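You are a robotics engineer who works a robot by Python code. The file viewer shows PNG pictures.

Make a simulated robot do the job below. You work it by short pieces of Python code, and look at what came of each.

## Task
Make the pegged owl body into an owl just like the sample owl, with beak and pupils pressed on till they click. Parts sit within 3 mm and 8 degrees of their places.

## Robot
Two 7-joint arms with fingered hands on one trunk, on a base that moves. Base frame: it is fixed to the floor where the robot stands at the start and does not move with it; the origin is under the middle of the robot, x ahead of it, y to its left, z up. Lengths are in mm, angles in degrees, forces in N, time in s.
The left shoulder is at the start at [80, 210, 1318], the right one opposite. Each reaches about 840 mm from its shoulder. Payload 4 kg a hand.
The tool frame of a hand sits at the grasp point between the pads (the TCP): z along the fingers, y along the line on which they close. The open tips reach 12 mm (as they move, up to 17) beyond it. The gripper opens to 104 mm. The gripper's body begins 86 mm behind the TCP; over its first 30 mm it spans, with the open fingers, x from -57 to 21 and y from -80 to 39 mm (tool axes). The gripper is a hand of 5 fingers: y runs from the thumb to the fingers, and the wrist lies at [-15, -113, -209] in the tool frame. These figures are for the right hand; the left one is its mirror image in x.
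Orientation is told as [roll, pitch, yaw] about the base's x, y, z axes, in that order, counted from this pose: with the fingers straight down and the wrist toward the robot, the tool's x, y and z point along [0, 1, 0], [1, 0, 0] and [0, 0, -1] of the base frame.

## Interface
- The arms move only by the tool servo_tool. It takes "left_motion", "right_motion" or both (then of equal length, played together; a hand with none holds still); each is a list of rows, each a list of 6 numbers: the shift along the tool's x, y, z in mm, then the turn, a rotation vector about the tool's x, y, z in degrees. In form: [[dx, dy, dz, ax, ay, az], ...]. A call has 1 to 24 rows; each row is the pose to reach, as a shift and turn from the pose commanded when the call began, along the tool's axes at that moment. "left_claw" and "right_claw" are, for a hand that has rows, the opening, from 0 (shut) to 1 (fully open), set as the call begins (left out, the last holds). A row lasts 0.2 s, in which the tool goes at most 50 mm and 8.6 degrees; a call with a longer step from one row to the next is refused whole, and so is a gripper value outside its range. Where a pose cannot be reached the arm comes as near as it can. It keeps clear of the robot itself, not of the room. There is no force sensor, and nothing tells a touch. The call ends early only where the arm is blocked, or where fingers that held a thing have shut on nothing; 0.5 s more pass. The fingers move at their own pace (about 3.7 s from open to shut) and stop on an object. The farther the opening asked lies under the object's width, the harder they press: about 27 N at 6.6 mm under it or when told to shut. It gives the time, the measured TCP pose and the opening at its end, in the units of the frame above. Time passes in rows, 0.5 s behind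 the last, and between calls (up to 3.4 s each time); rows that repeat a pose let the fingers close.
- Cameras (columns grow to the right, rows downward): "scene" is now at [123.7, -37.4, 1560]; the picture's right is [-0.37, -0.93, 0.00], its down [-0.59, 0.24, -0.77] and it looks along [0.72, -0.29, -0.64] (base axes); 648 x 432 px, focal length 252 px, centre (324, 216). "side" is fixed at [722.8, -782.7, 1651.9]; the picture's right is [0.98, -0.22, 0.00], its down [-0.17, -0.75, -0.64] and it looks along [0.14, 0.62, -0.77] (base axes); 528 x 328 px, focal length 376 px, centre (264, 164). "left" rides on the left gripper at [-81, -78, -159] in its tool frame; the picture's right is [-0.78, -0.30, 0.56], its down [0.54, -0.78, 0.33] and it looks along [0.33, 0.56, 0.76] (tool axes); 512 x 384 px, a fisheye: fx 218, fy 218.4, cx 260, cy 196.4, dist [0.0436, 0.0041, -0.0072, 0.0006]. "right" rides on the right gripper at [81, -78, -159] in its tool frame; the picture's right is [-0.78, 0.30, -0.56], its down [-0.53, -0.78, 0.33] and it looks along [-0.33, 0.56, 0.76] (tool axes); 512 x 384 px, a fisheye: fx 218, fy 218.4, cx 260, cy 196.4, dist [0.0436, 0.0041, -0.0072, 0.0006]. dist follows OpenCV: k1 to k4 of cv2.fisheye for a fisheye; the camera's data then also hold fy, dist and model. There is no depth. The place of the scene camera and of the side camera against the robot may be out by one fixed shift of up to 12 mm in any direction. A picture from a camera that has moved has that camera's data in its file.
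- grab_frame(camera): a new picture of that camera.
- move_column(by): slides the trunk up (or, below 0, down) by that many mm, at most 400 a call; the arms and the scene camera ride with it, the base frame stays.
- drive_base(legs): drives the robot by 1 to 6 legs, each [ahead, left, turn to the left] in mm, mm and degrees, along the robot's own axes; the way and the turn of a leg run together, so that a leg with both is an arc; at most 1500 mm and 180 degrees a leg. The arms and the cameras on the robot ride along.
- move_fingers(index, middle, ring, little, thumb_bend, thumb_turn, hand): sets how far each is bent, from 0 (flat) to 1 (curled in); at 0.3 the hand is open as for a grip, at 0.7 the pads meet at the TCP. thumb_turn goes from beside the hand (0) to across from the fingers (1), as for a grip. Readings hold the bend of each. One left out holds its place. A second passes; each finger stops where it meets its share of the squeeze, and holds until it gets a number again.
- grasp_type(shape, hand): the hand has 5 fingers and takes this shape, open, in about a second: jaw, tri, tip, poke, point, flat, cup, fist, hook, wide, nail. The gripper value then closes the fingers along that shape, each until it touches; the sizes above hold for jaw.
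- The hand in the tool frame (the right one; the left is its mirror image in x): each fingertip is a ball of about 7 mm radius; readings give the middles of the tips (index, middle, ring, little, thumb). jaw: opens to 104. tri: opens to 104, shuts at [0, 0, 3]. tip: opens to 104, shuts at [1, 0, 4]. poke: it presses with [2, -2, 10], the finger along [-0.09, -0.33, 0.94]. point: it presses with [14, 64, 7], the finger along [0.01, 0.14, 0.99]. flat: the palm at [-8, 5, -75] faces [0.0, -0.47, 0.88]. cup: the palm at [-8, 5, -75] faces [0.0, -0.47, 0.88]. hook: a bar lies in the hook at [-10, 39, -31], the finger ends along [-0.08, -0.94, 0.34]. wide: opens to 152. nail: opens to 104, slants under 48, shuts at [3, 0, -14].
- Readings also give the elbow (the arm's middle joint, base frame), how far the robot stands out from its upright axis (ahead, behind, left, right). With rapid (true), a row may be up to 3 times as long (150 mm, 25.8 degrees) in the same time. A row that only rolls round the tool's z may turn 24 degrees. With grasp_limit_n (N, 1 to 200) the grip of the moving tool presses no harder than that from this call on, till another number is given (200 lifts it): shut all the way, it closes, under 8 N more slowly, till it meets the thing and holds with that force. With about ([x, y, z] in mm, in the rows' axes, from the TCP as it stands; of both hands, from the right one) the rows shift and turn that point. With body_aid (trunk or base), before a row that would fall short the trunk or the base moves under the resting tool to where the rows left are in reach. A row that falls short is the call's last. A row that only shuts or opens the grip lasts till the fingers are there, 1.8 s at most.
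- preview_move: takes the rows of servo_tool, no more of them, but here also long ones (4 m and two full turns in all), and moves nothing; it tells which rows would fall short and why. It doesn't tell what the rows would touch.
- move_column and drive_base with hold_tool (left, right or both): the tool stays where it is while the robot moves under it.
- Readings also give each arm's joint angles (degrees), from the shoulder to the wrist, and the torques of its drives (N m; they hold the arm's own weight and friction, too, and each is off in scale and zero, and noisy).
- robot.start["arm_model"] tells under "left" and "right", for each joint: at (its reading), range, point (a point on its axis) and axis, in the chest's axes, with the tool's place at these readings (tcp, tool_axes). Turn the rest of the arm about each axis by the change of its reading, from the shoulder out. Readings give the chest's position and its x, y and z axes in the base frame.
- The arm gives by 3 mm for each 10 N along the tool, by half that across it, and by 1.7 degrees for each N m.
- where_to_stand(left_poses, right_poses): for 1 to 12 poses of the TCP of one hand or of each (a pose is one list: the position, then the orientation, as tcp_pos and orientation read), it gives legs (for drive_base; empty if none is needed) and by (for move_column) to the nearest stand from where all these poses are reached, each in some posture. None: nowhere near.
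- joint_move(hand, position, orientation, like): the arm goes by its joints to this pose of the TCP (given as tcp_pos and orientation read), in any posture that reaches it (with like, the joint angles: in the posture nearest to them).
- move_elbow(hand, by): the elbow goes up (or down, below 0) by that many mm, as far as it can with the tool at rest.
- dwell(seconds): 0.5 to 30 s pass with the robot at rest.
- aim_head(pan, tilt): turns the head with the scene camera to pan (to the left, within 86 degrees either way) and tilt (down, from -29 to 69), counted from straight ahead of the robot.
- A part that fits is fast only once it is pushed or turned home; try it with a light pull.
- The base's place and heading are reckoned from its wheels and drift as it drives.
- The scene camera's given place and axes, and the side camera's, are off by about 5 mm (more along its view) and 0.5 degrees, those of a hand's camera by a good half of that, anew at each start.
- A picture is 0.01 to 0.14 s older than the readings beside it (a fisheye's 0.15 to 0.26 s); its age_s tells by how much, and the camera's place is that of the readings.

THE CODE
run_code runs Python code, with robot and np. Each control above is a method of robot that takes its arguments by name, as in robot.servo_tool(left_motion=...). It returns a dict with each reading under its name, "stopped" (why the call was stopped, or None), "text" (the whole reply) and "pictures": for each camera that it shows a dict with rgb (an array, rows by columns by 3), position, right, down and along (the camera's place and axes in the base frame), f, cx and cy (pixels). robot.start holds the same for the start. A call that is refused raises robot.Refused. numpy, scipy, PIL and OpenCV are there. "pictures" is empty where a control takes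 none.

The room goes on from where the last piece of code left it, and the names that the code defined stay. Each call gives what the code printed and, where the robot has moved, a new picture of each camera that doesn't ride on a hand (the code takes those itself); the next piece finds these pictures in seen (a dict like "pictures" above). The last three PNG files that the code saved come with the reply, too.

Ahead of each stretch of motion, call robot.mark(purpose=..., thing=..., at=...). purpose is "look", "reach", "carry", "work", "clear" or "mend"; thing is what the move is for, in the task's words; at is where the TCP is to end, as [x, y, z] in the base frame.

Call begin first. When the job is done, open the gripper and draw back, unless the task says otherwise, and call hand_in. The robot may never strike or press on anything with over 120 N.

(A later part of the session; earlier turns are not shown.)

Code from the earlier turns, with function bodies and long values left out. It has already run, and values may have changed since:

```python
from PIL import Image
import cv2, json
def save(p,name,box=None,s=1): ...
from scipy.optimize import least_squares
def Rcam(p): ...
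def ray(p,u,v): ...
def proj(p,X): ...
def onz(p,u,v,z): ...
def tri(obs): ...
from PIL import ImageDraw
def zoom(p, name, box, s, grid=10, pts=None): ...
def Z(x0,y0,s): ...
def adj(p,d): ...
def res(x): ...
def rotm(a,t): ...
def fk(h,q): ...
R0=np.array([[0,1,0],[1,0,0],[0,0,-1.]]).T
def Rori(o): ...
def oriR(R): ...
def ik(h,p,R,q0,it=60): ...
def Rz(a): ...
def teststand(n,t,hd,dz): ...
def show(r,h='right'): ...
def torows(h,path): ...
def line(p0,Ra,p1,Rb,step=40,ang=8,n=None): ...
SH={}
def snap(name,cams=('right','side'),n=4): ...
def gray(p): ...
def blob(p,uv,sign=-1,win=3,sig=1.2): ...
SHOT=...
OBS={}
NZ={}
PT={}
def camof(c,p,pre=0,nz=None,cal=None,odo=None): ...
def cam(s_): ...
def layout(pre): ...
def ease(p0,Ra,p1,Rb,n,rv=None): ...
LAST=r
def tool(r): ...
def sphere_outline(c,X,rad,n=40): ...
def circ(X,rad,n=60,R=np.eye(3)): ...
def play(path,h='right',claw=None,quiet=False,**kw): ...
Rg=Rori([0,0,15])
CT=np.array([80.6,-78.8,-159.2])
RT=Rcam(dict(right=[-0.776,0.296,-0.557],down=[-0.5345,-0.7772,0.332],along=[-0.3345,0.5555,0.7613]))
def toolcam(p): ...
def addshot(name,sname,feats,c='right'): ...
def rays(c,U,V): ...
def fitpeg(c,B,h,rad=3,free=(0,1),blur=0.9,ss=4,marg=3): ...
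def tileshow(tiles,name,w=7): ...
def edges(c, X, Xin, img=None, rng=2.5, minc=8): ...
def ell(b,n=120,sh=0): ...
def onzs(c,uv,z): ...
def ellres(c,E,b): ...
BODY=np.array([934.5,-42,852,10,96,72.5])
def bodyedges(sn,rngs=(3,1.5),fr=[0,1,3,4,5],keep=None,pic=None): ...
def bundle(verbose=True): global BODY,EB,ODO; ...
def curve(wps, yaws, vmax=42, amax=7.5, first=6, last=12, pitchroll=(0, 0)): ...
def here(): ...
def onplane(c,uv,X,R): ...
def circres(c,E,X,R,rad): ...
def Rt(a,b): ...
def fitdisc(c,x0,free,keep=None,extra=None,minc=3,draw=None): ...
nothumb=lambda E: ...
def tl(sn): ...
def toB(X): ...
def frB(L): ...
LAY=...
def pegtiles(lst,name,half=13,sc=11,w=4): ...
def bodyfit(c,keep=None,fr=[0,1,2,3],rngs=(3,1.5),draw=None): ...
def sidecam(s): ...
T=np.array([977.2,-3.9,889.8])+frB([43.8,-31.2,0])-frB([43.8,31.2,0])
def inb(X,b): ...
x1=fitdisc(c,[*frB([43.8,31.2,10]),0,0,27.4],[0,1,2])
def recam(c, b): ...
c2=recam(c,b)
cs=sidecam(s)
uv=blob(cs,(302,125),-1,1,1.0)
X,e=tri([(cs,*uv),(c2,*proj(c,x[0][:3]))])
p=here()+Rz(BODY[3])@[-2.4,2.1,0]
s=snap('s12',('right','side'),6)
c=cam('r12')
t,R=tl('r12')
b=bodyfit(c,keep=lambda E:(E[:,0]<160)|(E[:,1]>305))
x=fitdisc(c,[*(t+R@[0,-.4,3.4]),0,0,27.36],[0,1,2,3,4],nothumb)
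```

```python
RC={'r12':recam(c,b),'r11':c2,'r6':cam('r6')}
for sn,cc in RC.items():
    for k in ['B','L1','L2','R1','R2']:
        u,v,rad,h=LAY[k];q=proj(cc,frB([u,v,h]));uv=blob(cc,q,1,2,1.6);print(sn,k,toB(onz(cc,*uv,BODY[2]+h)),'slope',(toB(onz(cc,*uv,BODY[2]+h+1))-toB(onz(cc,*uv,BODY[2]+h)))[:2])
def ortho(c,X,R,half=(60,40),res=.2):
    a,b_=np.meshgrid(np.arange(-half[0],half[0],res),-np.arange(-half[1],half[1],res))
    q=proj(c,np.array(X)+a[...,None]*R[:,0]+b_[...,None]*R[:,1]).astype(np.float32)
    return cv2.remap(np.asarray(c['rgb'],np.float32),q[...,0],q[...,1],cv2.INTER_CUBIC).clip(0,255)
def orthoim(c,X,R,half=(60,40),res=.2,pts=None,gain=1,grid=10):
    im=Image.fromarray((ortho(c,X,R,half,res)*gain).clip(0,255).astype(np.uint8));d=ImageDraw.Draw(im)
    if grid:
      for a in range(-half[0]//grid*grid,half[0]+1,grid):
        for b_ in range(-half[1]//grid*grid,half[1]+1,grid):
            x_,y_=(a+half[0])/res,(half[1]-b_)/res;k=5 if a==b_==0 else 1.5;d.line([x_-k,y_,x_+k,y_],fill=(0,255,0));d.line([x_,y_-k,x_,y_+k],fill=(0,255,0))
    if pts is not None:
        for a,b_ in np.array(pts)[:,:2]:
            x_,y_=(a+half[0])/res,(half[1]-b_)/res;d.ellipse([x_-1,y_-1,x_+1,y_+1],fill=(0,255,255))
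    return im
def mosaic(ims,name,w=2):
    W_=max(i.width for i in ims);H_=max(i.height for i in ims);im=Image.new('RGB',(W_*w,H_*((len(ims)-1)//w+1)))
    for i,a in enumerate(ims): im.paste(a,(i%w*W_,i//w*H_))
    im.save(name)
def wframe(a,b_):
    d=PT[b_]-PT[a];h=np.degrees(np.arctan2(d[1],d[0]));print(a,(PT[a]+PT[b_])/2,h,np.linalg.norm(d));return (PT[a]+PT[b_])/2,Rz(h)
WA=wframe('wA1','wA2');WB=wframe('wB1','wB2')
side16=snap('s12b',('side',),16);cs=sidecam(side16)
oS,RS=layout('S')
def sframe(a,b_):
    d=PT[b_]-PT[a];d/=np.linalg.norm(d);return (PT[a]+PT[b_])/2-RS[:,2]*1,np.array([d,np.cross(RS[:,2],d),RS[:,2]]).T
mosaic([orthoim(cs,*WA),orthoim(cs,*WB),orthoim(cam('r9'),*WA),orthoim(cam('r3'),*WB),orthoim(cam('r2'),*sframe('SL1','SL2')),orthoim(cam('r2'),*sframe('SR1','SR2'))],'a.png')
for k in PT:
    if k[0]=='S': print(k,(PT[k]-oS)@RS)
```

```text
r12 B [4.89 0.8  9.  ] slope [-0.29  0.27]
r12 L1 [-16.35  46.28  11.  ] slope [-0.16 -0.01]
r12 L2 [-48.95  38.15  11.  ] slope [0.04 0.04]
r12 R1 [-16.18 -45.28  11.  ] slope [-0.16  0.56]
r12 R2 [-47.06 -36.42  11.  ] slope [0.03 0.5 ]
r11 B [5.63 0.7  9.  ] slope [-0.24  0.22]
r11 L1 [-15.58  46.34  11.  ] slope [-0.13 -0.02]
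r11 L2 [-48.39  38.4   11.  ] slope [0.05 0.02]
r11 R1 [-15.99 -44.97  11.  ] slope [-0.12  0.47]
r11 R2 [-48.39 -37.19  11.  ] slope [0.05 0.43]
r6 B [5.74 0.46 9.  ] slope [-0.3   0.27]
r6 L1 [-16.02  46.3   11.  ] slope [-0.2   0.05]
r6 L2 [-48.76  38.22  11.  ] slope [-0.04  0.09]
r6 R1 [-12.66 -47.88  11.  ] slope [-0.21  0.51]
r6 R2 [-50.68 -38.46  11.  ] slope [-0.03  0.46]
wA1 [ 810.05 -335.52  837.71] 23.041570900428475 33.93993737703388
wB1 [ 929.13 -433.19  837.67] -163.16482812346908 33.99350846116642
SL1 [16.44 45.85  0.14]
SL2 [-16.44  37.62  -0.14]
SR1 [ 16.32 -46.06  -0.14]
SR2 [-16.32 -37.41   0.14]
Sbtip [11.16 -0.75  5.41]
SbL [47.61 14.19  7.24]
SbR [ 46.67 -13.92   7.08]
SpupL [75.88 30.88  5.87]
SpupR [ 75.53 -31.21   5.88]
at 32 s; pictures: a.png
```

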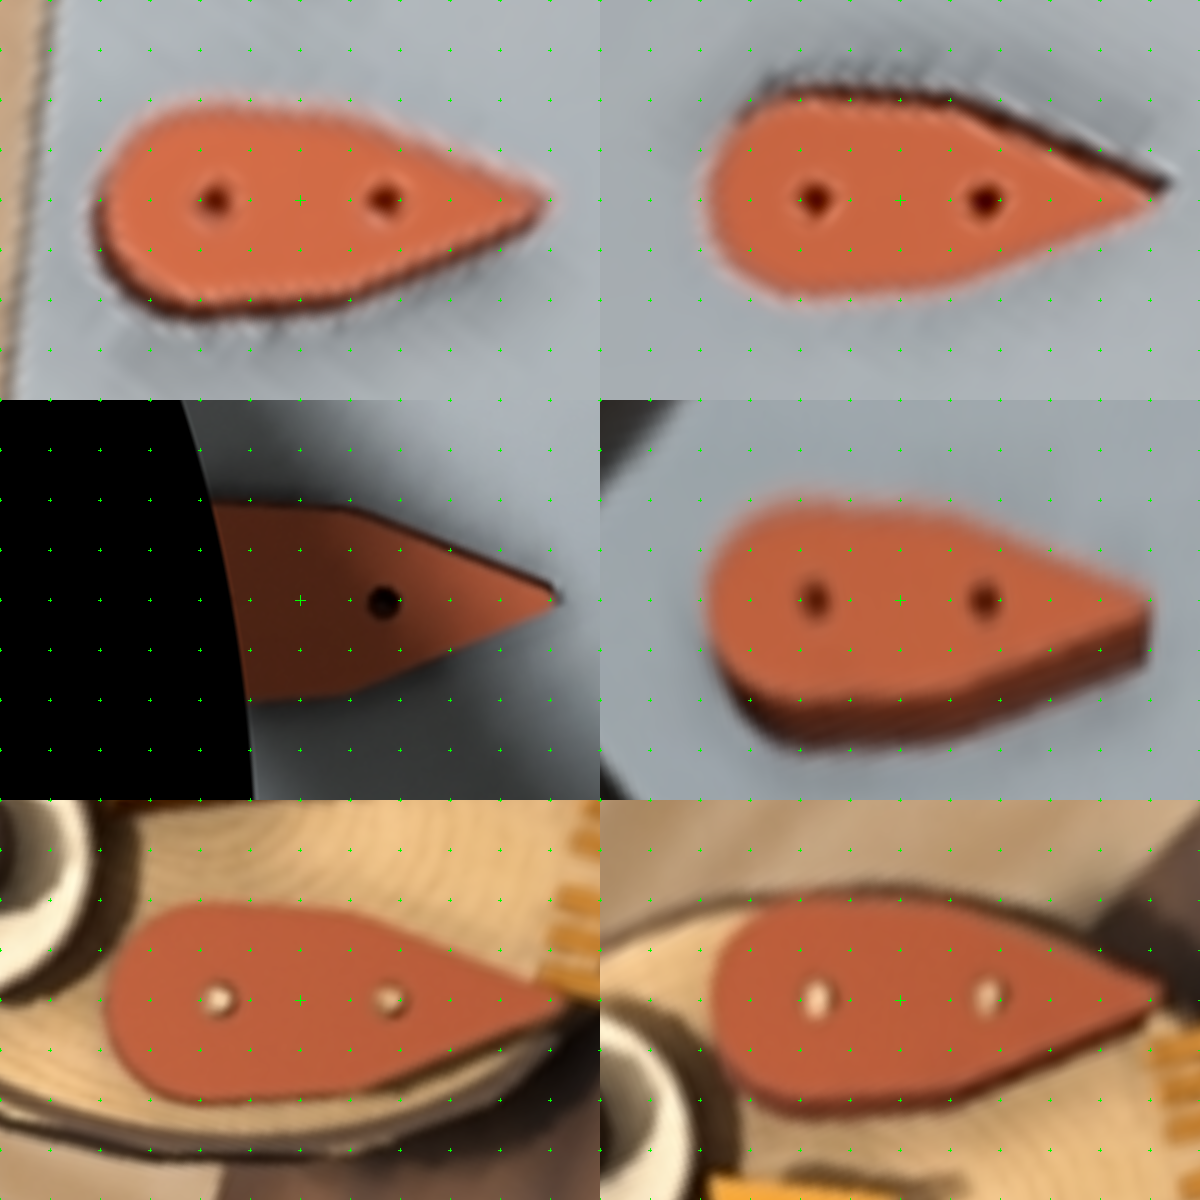

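```python
LAY=dict(EL=(44.1,31.1,4,18.5),ER=(44.1,-31.1,4,18.5),B=(5.4,0.2,3,9),L1=(-16,46.1,3,11),L2=(-48.8,38,3,11),R1=(-16,-46,3,11),R2=(-48.8,-37.8,3,11))
def grip(claw,**kw):
    global LAST
    r=robot.servo_tool(right_motion=[[0,0,0,0,0,0]],right_claw=float(claw),**kw);LAST=r;show(r);return r
path=curve([here(),here()+[0,0,30],[978,-110,912],[940,-380,898],[932,-430.3,872]],[15,15,5,-66,-73.2],first=8,last=10);print(len(path))
pv=robot.preview_move(right_motion=torows('right',path))['text'];print(pv)
if 'every row' in pv:
    robot.mark(purpose='clear',thing='second eye disc',at=[985,-64,895])
    grip(0.63)
    robot.mark(purpose='reach',thing='first wing',at=[932,-432,840])
    r=play(path)
    s=snap('s13',('right','side'),6);save(s['right'],'a.png',None,2)
```

```text
16
every row is in reach
right fingertips at the last pose, as now bent (base frame): [[950.0, -460.0, 869.0], [932.0, -464.0, 869.0], [906.0, -434.0, 939.0], [895.0, -436.0, 944.0], [922.0, -398.0, 870.0]]
t 33.6 stopped None | tcp [985.0, -65.7, 867.1] [-0.2, -0.4, 14.7] w 66.9 | cmd [985.3 -63.7 864.6] [ 0.  0. 15.]
  tips [[8.6, 39.7, 4.3], [-8.5, 44.0, 3.7], [-25.1, -6.3, -57.8], [-37.4, -7.9, -62.7], [-0.7, -41.4, 3.2]] bend [0.45, 0.42, 0.96, 0.97, 0.45, 0.99]
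  q [20.3, 40.1, 21.7, 72.7, -11.5, -72.7, -5.1] tau [-0.21, 10.91, -1.3, 4.21, -0.06, 0.67, 0.08] elbow [606.5, -150.5, 955.6] chest [243.0, -183.1, 1196.3]
t 37.3 stopped None | tcp [933.3, -430.6, 871.6] [-0.2, -0.2, -73.3] w 65.4 | cmd [ 932.  -430.3  872. ] [  0.    0.  -73.2]
  tips [[8.6, 39.7, 4.3], [-8.9, 39.6, 4.0], [-25.7, -7.9, -55.7], [-35.6, -8.0, -61.8], [-0.7, -41.4, 3.2]] bend [0.45, 0.45, 0.95, 0.96, 0.45, 0.99]
  q [40.8, 41.4, 34.5, 75.8, -50.7, -84.2, 45.1] tau [0.0, 11.96, -2.74, 5.24, -0.62, 0.75, 0.03] elbow [634.5, -203.1, 962.8] chest [242.6, -184.5, 1197.4]
at 37 s; pictures: scene, side, a.png
```

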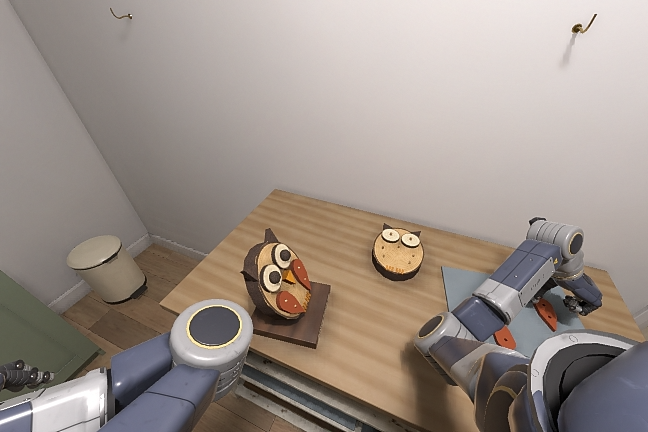

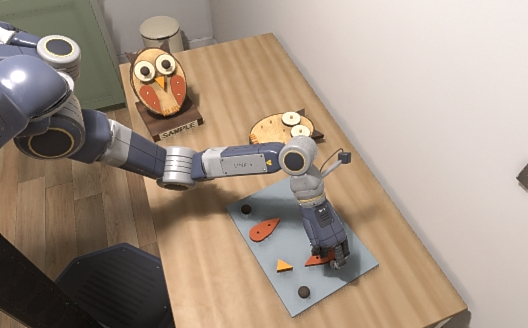

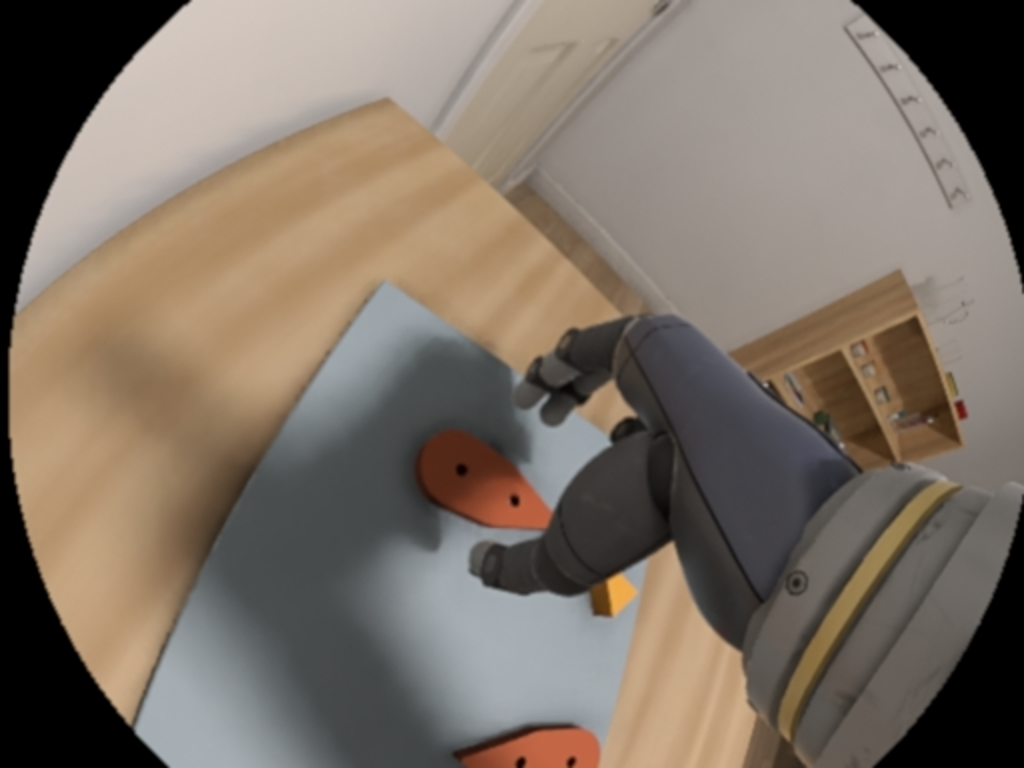

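```python
addshot('r13','s13',['wB1','wB2']);OBS[('r13','m3')]=(Z(0,0,2)(386,280),.5)
bodyedges('r11',fr=[0,1,3],keep=lambda E:((E[:,0]<155)|(E[:,1]>298)|((E[:,0]>215)&(E[:,0]<243)&(E[:,1]<206))))
bodyedges('r12',fr=[0,1,3],keep=lambda E:(E[:,0]<160)|(E[:,1]>305))
OBS[('r11','m2')]=(Z(0,0,2)(556,638),.5);OBS[('r12','m2')]=(Z(90,130,4)(808,760),.5)
bundle('ewmb')
print(tl('r13')[0],NZ['r13'])
WA=wframe('wA1','wA2');WB=wframe('wB1','wB2')
zoom(s['right'],'a.png',(190,170,340,384),5)
```

```text
wB1 [230.35 234.45] pred [231.05 235.2 ]
wB2 [256.95 249.9 ] pred [257.92 250.41]
r11 [935.45 -41.77 852.14  10.5   94.88  72.6 ] 60 0.128
r12 [936.37 -42.69 852.14   9.73  94.88  72.6 ] 48 0.063
cost 189.4 dof 1115 odo [-2.82 -9.11 -0.94] right [-2.16  0.07  0.59  0.1  -0.21  0.28] +- [0.48 0.42 0.8  0.05 0.06 0.06]
body [936.33 -43.02 851.53  10.03  94.83  72.65] +- [0.52 0.4  0.87 0.14 0.17 0.12] EB [-0.01  0.11  0.1   0.21]
{'sc0': [('wB2', array([-0.83,  1.3 ]))], 'l0': [('SL2', array([-0.71, -0.06]))], 'r0': [('wB2', array([-1.44, -0.17]))]}
eyeA [ 923.16 -251.77  836.16] +- [0.45 0.36 0.92]
eyeB [ 939.52 -333.33  836.43] +- [0.43 0.37 0.9 ]
wA1 [ 794.92 -342.51  837.02] +- [0.39 0.36 0.88]
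wA2 [ 826.11 -329.21  837.07] +- [0.35 0.31 0.88]
wB1 [ 945.97 -428.68  837.  ] +- [0.41 0.38 0.88]
wB2 [ 913.43 -438.41  836.99] +- [0.41 0.37 0.88]
m1 [ 730.26 -243.97  824.54] +- [0.92 0.73 1.42]
m2 [ 959.83 -175.18  823.5 ] +- [0.56 0.47 1.  ]
m3 [1049.24 -480.87  826.02] +- [0.78 0.77 1.25]
m4 [ 821.65 -549.14  824.  ] +- [0.94 0.83 1.66]
beaktip [ 851.29 -449.66  843.57] +- [0.93 0.82 1.56]
beak1 [ 823.48 -423.88  844.4 ] +- [1.03 0.9  1.56]
beak2 [ 814.79 -447.63  841.98] +- [0.94 0.85 1.55]
[ 932.36 -431.83  870.39] [ 0.09  0.07 -0.13 -0.    0.01 -0.01]
wA1 [ 810.51 -335.86  837.04] 23.089590125977594 33.9088366887562
wB1 [ 929.7  -433.55  837.  ] -163.34842715331652 33.96202468189257
at 37 s; pictures: a.png
```

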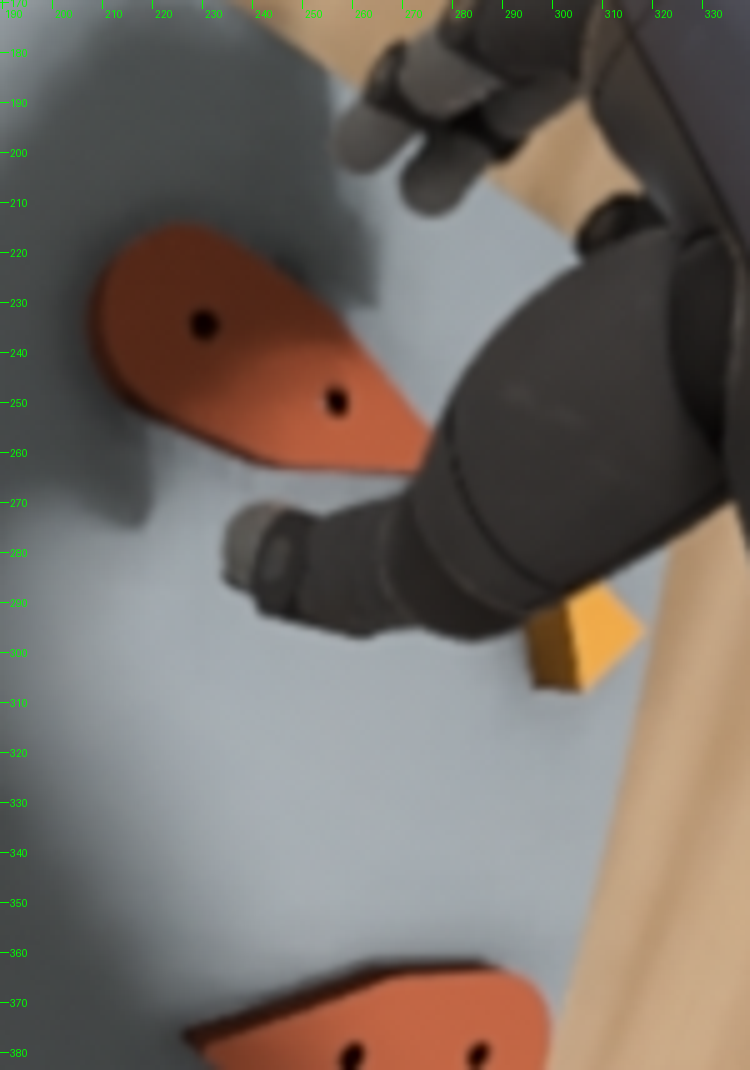

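```python
Rg=Rori([0,0,-73.2])
r=play([([932.2,-431.2,z],Rg) for z in [860,849,843,840.3]],claw=0.47)
s=snap('s14',('right',),6);addshot('r14','s14',['wB1','wB2']);print(tl('r14')[0])
grip(0,grasp_limit_n=10)
s=snap('s15',('right',),6);SHOT['r15']=('right',s['right'],0);zoom(s['right'],'a.png',(190,170,350,384),5)
```

```text
t 38.6 stopped None | tcp [932.8, -431.9, 840.6] [-0.1, -0.2, -73.2] w 48.1 | cmd [ 932.2 -431.2  840.3] [  0.    0.  -73.2]
  tips [[8.8, 31.0, 3.5], [-9.2, 30.2, 4.0], [-25.2, -7.5, -54.4], [-37.1, -8.3, -62.0], [-0.1, -32.0, 3.6]] bend [0.51, 0.51, 0.95, 0.96, 0.52, 1.0]
  q [40.9, 38.9, 35.1, 73.1, -49.8, -80.4, 48.0] tau [-0.29, 11.86, -2.72, 5.36, -0.74, 0.56, 0.07] elbow [627.0, -207.3, 955.3] chest [242.6, -184.6, 1197.4]
wB1 [244.2  229.05] pred [244.02 229.18]
wB2 [273.35 246.5 ] pred [273.34 246.48]
[ 932.11 -433.68  840.71]
t 40.1 stopped None | tcp [932.8, -431.8, 840.8] [-0.1, -0.2, -73.2] w 31.2 | cmd [ 932.2 -431.2  840.3] [  0.    0.  -73.2]
  tips [[8.6, 22.5, 3.8], [-8.2, 22.0, 4.1], [-25.6, -7.0, -60.2], [-36.3, -8.1, -66.8], [-0.6, -24.8, 3.8]] bend [0.57, 0.58, 0.98, 1.0, 0.57, 1.0]
  q [40.9, 38.9, 35.1, 73.2, -49.8, -80.4, 48.0] tau [-0.2, 11.76, -2.71, 5.03, -0.71, 0.67, 0.08] elbow [627.0, -207.3, 955.3] chest [242.5, -184.5, 1197.4]
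at 40 s; pictures: scene, side, a.png
```

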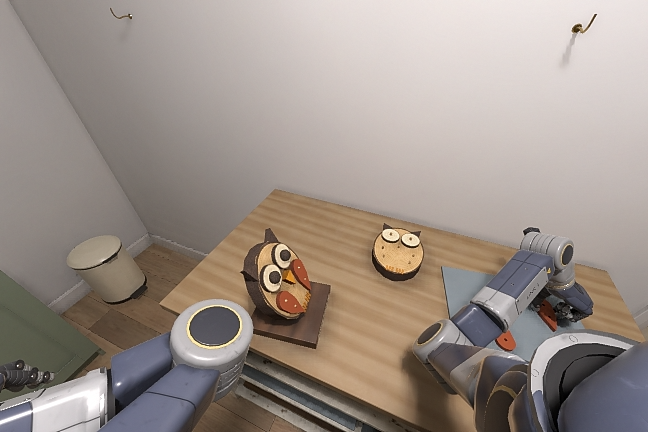

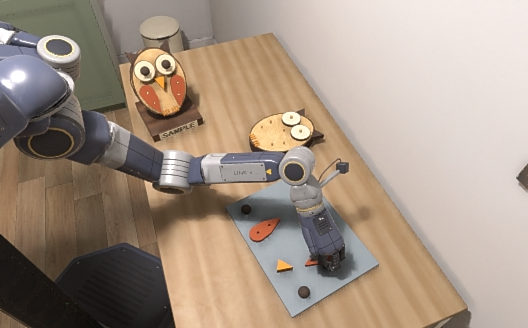

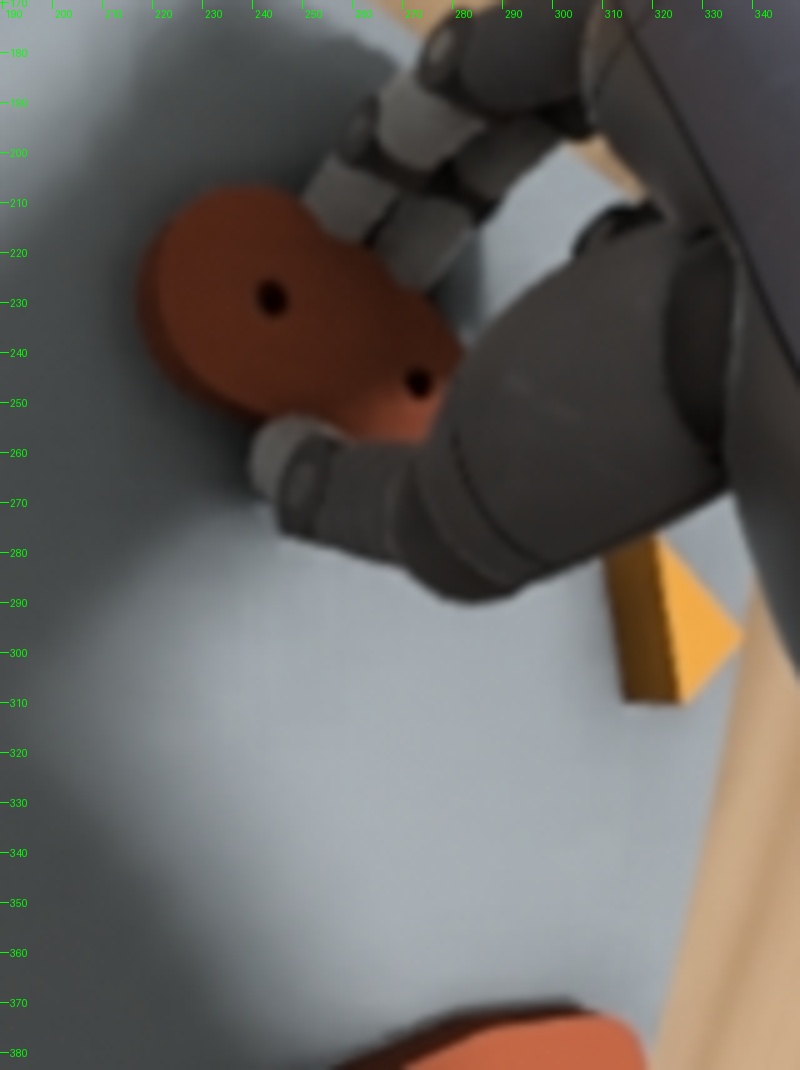

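```python
robot.mark(purpose='carry',thing='first wing',at=[900,-6,866])
p=here()
r=play([(p+[0,0,z],Rg) for z in [4,11,21,33]])
s=snap('s16',('right','side'),8);SHOT['r16']=('right',s['right'],0);zoom(np.clip(s['right']['rgb']*1.5,0,255),'a.png',(190,170,350,384),5)
for sn in ['r15','r16']:
    c=cam(sn);print(sn,np.array(blob(c,(244,229),-1,3,2.2)),np.array(blob(c,(273,246),-1,3,2.0)),tl(sn)[0])
```

```text
t 41.3 stopped None | tcp [933.9, -431.7, 874.0] [-0.2, -0.2, -73.2] w 31.2 | cmd [ 932.2 -431.2  873.3] [  0.    0.  -73.2]
  tips [[8.6, 22.5, 3.8], [-8.2, 22.0, 4.1], [-24.9, -5.4, -65.3], [-36.9, -5.1, -69.4], [-0.6, -24.8, 3.8]] bend [0.58, 0.58, 1.0, 1.0, 0.57, 1.0]
  q [41.1, 41.8, 34.3, 75.8, -50.7, -84.4, 44.7] tau [-0.49, 12.54, -2.95, 5.11, -0.77, 0.6, 0.07] elbow [637.1, -203.2, 962.3] chest [242.6, -184.5, 1197.4]
r15 [244.  229.3] [273.3 246.4] [ 932.14 -433.6   840.92]
r16 [243.8  229.75] [273.  246.8] [ 933.82 -432.96  874.88]
at 41 s; pictures: scene, side, a.png
```

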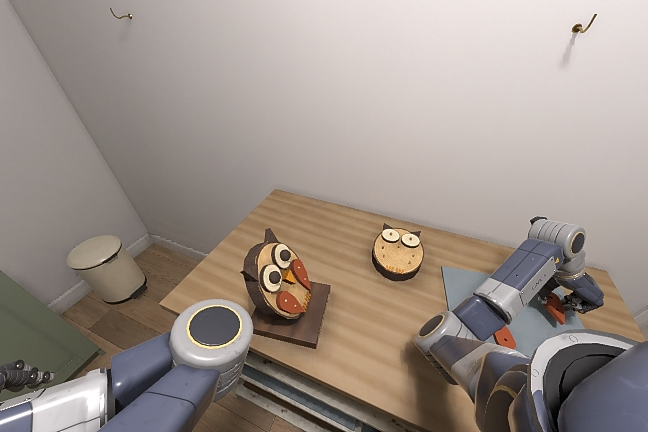

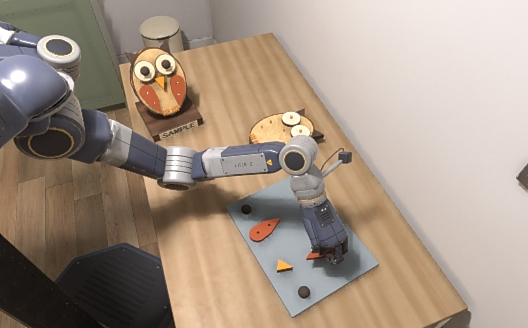

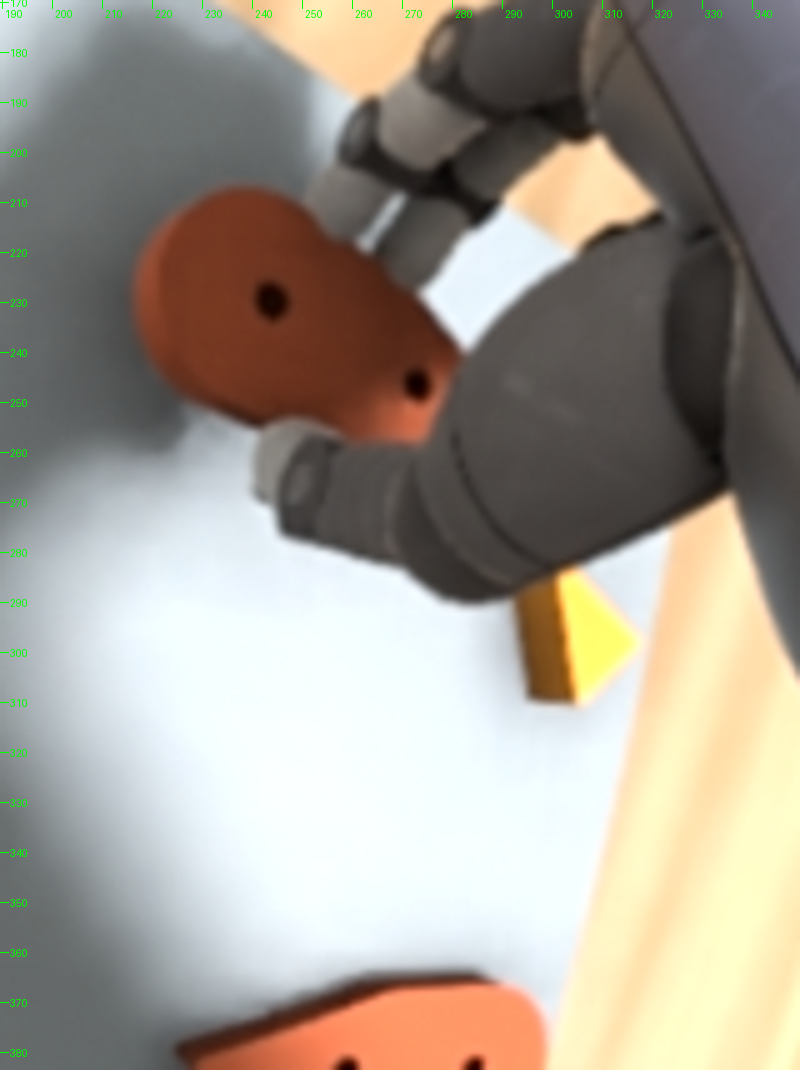

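```python
def camtool():
    p=dict(SH['s3']['right']);p['position']=CT;p['right'],p['down'],p['along']=RT.T;return camof('right',p)
def intool(uv,z): return onz(camtool(),*uv,z)
H0=[intool((244,229.3),3.9),intool((273.3,246.4),3.9)];print(H0)
def slip(H,uvs):
    s=least_squares(lambda d:np.concatenate([proj(camtool(),h+[0,0,d[0]])-uv for h,uv in zip(H,uvs)]),[0.]);return s.x[0],s.fun
dz,e=slip(H0,[(243.8,229.75),(273,246.8)]);print(dz,e)
def placepose(H,ka,kb,h):
    A=frB([*LAY[ka][:2],h]);B=frB([*LAY[kb][:2],h]);d=R0@(H[1]-H[0]);yaw=np.degrees(np.arctan2((B-A)[1],(B-A)[0])-np.arctan2(d[1],d[0]));yaw=(yaw+180)%360-180
    return (A+B)/2-Rori([0,0,yaw])@((H[0]+H[1])/2),yaw
T,yaw=placepose([h+[0,0,dz] for h in H0],'L1','L2',27);print(T,yaw)
T=T-[.8,-2,.3]
path=curve([here(),here()+[-2,45,22],[905,-90,903],T+[0,-18,10],T],[-73.2,-73,yaw,yaw,yaw],first=12,last=6)
pv=robot.preview_move(right_motion=torows('right',path))['text'];print(len(path),pv)
if 'every row' in pv:
    r=play(path)
    s=snap('s17',('right','side'),10);save(s['right'],'a.png',None,2);zoom(s['side'],'c.png',(235,85,335,165),10)
```

```text
[array([14.6 , -0.81,  3.9 ]), array([-19.27,  -0.74,   3.9 ])]
0.5885197003954425 [-0.13 -0.31 -0.08 -0.3 ]
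[899.54  -7.02 883.02] -66.21981015211577
14 every row is in reach
right fingertips at the last pose, as now bent (base frame): [[917.0, -24.0, 879.0], [900.0, -30.0, 879.0], [874.0, -12.0, 948.0], [863.0, -16.0, 953.0], [889.0, 17.0, 880.0]]
t 44.5 stopped None | tcp [899.8, -5.9, 883.3] [0.3, 0.1, -66.5] w 31.2 | cmd [898.74  -5.02 882.72] [  0.     0.   -66.22]
  tips [[8.6, 22.5, 3.8], [-8.2, 22.0, 4.1], [-26.0, -4.0, -64.7], [-36.9, -5.1, -69.4], [-0.6, -24.8, 3.8]] bend [0.58, 0.59, 1.0, 1.0, 0.57, 1.0]
  q [0.2, 54.6, 23.0, 51.4, -57.2, -106.0, 90.2] tau [-0.45, 14.6, -2.17, 5.06, -0.85, 0.09, 0.02] elbow [596.4, -60.9, 1007.9] chest [243.9, -183.0, 1197.2]
at 45 s; pictures: scene, side, a.png, c.png
```

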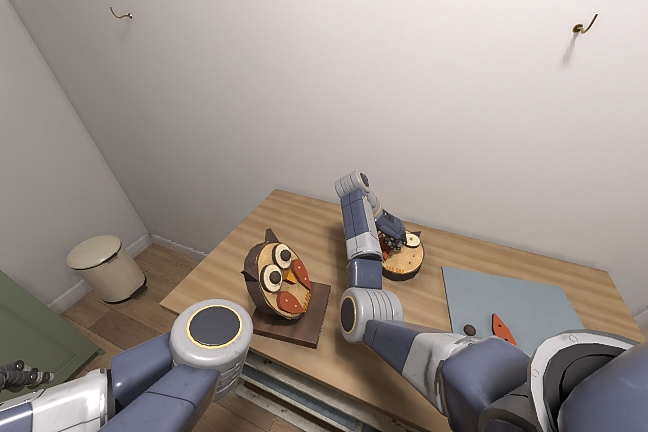

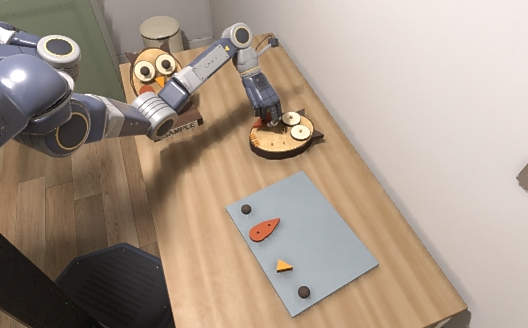

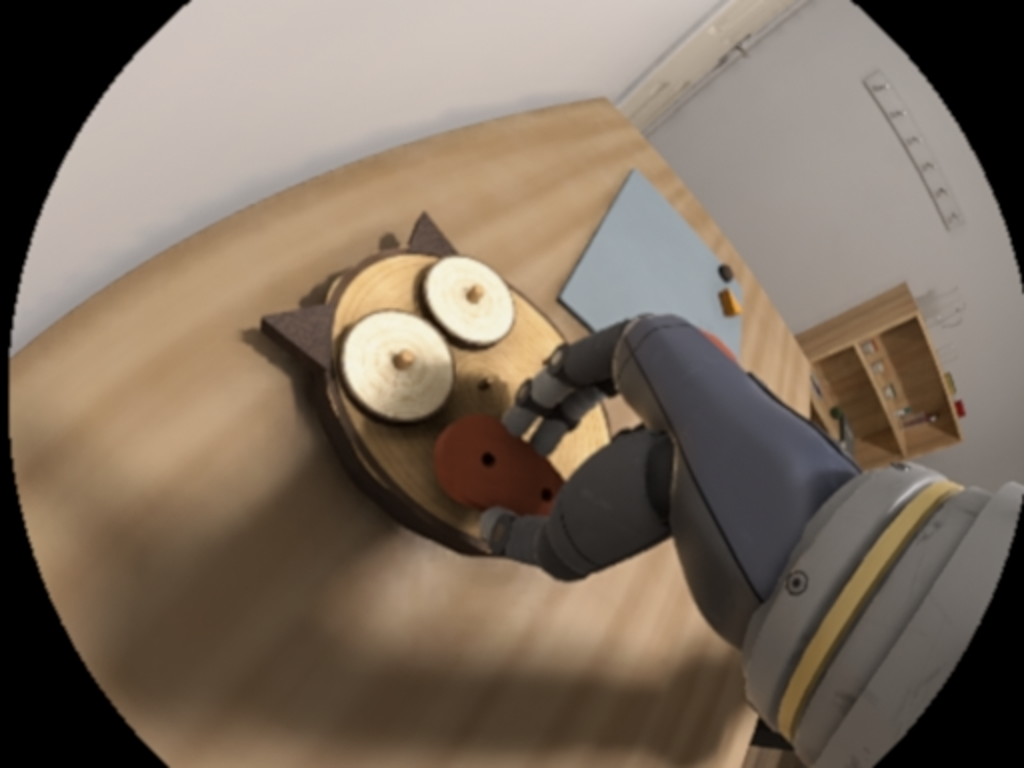

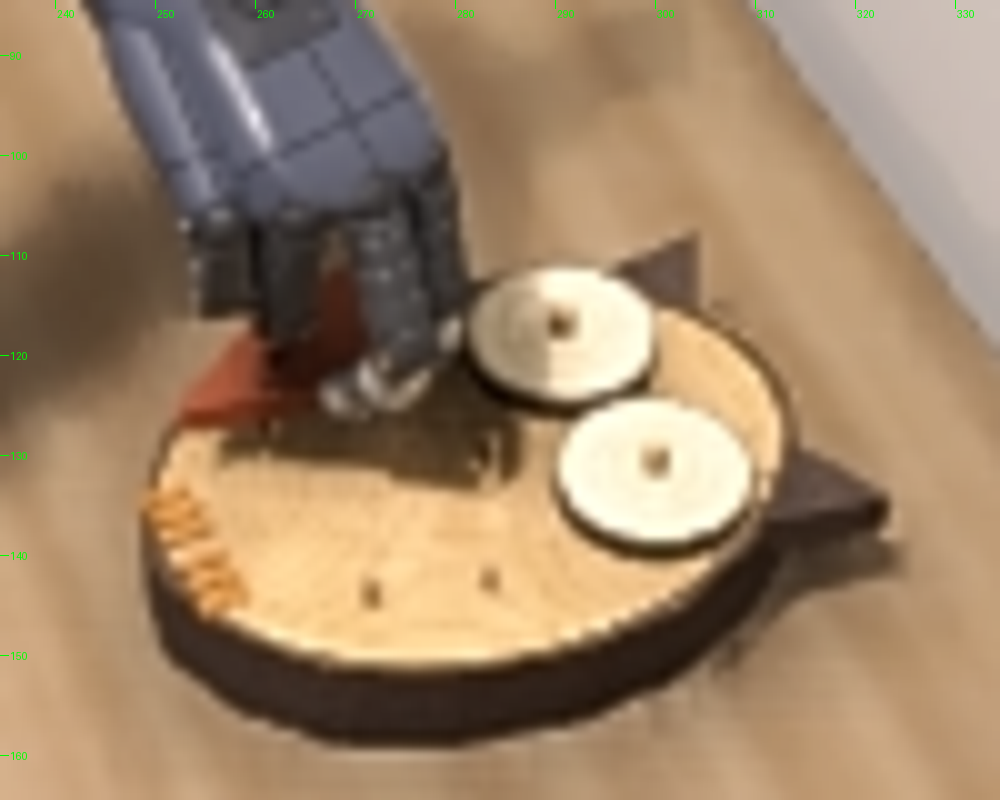

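```python
SHOT['r17']=('right',s['right'],0);c=cam('r17');t,R=tl('r17')
def notdisc(c,E,m=31):
    ok=np.ones(len(E),bool)
    for k in ['EL','ER']:
        for h in [0,5,10]:
            L=toB(onzs(c,E[:,:2],BODY[2]+h));ok&=np.hypot(L[:,0]-LAY[k][0],L[:,1]-LAY[k][1])>m
    return ok
keep17=lambda E:notdisc(c,E)&(((E[:,1]<170)&(E[:,0]<280))|((E[:,0]<222)&(E[:,1]<245))|((E[:,0]>297)&(E[:,1]>205)&(E[:,1]<218)))
b=bodyfit(c,keep=keep17,draw='b.png')
for k in ['EL','ER']:
    x1=fitdisc(c,[*frB([*LAY[k][:2],10]),0,0,27.4],[0,1,2]);print(k,inb(x1[0][:3],b),x1[1:])
    x1=fitdisc(recam(c,b),[*frB([*LAY[k][:2],10.1]),0,0,27.4],[0,1,5]);print(k,toB(x1[0][:3]),x1[0][5])
    x1=fitdisc(sidecam(SH['s13']),[*frB([*LAY[k][:2],10.1]),0,0,27.4],[0,1,5]);print(' side',k,toB(x1[0][:3]),x1[0][5])
uvs=[blob(c,(244,229),-1,3,2.2),blob(c,(273,246),-1,3,2.0)];print(np.array(uvs),slip(H0,uvs))
for zt in [4.2,4.7,5.2]:
    H=[intool(uv,zt) for uv in uvs];print(zt,[inb(t+R@h,b) for h in H],[toB(t+R@h) for h in H])
print(t,oriR(R))
pegtiles([(recam(c,b),k) for k in ['EL','ER','B']],'a.png')
```

```text
body [933.52 -43.1  851.83   9.69  94.83  72.65] 47 0.071
EL [44.28 32.01 10.34] (72, np.float64(0.1))
EL [44.29 31.87 10.1 ] 27.439523687212137
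 side EL [44.6  31.15 10.1 ] 27.96300638628806
ER [ 44.12 -29.45  10.83] (72, np.float64(0.197))
ER [ 44.16 -30.15  10.1 ] 27.5154088319203
 side ER [ 43.85 -29.97  10.1 ] 27.438443293345856
[[243.55 229.25]
 [272.85 247.15]] (np.float64(0.8028358204597961), array([-0.  ,  0.24, -0.07, -0.62]))
4.2 [array([-12.82,  45.96,  27.45]), array([-46.11,  38.49,  27.33])] [array([-15.31,  46.44,  27.75]), array([-48.65,  39.17,  27.63])]
4.7 [array([-12.96,  45.68,  26.95]), array([-46.35,  38.18,  26.83])] [array([-15.46,  46.16,  27.25]), array([-48.9 ,  38.86,  27.13])]
5.2 [array([-13.1 ,  45.39,  26.45]), array([-46.6 ,  37.87,  26.33])] [array([-15.6 ,  45.88,  26.75]), array([-49.14,  38.56,  26.63])]
[899.82  -6.66 883.43] [  0.2   -0.01 -66.56]
at 45 s; pictures: b.png, a.png
```

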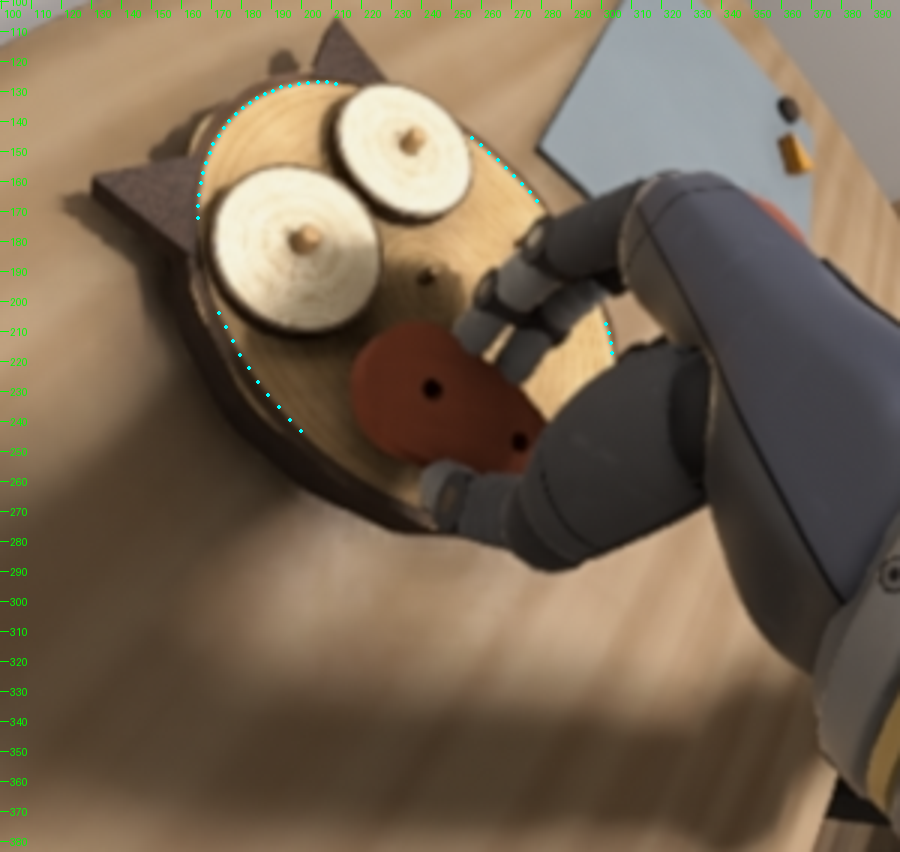

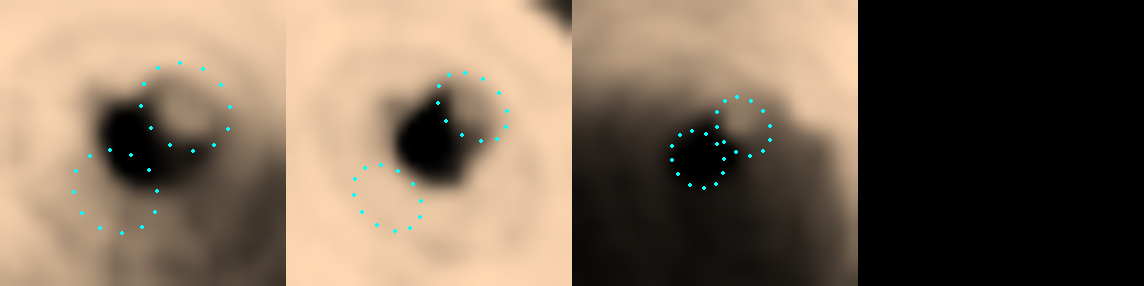

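```python
def toolpic(p):
    q=camtool();q['rgb']=p['rgb'];return q
def wingoutline():
    t=np.radians(np.linspace(90,270,19));a=np.c_[-19+20*np.cos(t),20*np.sin(t)]
    seg=lambda p,q,n:np.linspace(p,q,n,endpoint=False)[1:]
    return np.vstack([a,seg([-19,-20],[11,-18],10),seg([11,-18],[51,-1.5],12),seg([51,1.5],[11,18],12),seg([11,18],[-19,20],10)])
WO=wingoutline();hp=np.vstack([WO,circ([-17,0,0],3.5,12)[:,:2],circ([17,0,0],3.5,12)[:,:2]])
Rw=np.array([[-1,0,0],[0,1,0],[0,0,-1.]]).T
mosaic([orthoim(toolpic(SH[k]['right']),(H0[0]+H0[1])/2+[0,0,dz_],Rw,(45,30),.15,hp,g,0) for k,dz_,g in [('s14',0,2),('s15',0,2),('s16',.6,2),('s17',.8,2.3)]],'a.png')
```

```text
at 45 s; pictures: a.png
```

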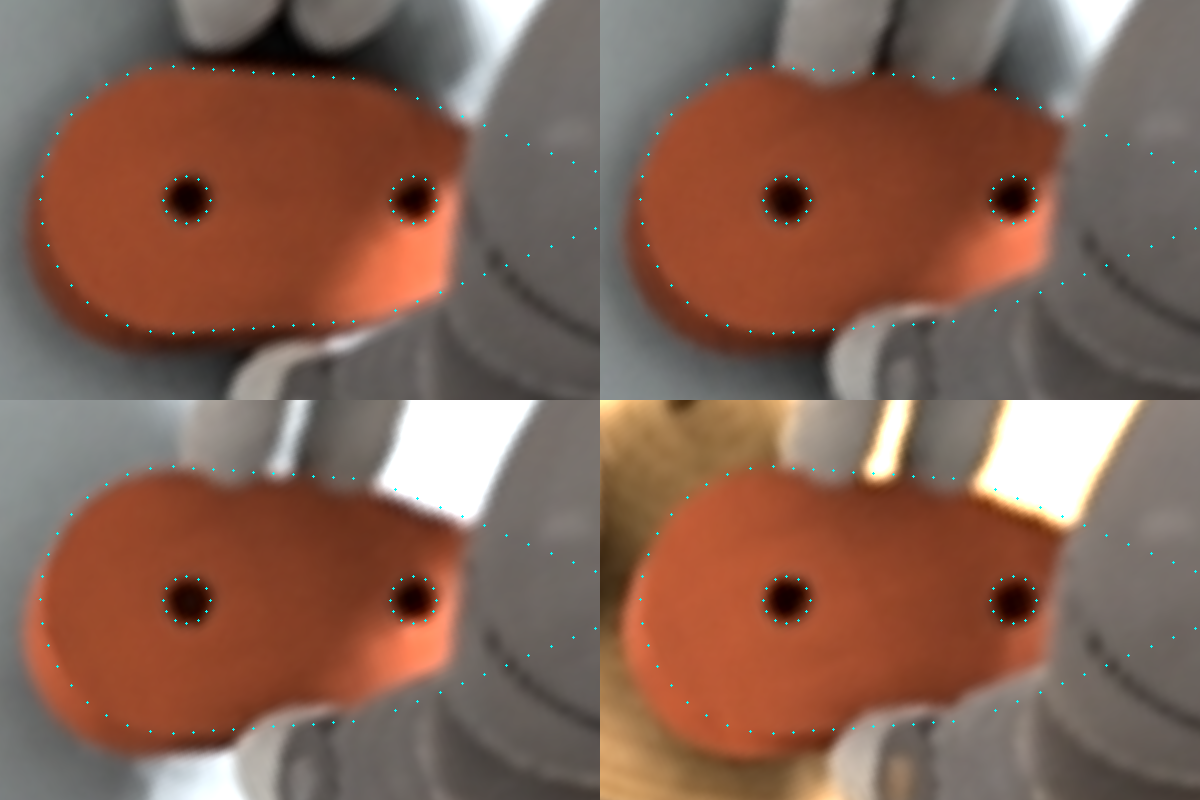

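```python
Rg=Rori([0,0,yaw+.7]);p=here()+Rz(BODY[3])@[-2.7,.45,0]
r=play([(p-[0,0,z],Rg) for z in [1.5,3.5,6,8.5,11.5,14.5,16.8]])
s=snap('s18',('right','side'),8);zoom(np.clip(s['right']['rgb']*1.4,0,255),'a.png',(150,100,330,300),5);zoom(s['side'],'c.png',(235,85,335,165),10)
SHOT['r18']=('right',s['right'],0);c=cam('r18');t,R=tl('r18');print(t)
```

```text
t 46.4 stopped None | tcp [897.2, -7.6, 866.7] [0.2, 0.0, -65.6] w 31.2 | cmd [896.01  -5.05 865.92] [  0.     0.   -65.52]
  tips [[8.6, 22.5, 3.8], [-8.2, 22.0, 4.1], [-26.0, -4.0, -64.7], [-36.9, -5.1, -69.4], [0.5, -25.9, 3.0]] bend [0.57, 0.58, 1.0, 1.0, 0.57, 1.0]
  q [-0.2, 52.4, 23.2, 52.1, -56.4, -104.4, 90.5] tau [-0.39, 14.39, -2.17, 4.62, -0.76, -0.08, 0.02] elbow [588.7, -66.5, 996.8] chest [243.8, -183.1, 1197.2]
[898.15  -7.5  867.34]
at 46 s; pictures: scene, side, a.png, c.png
```

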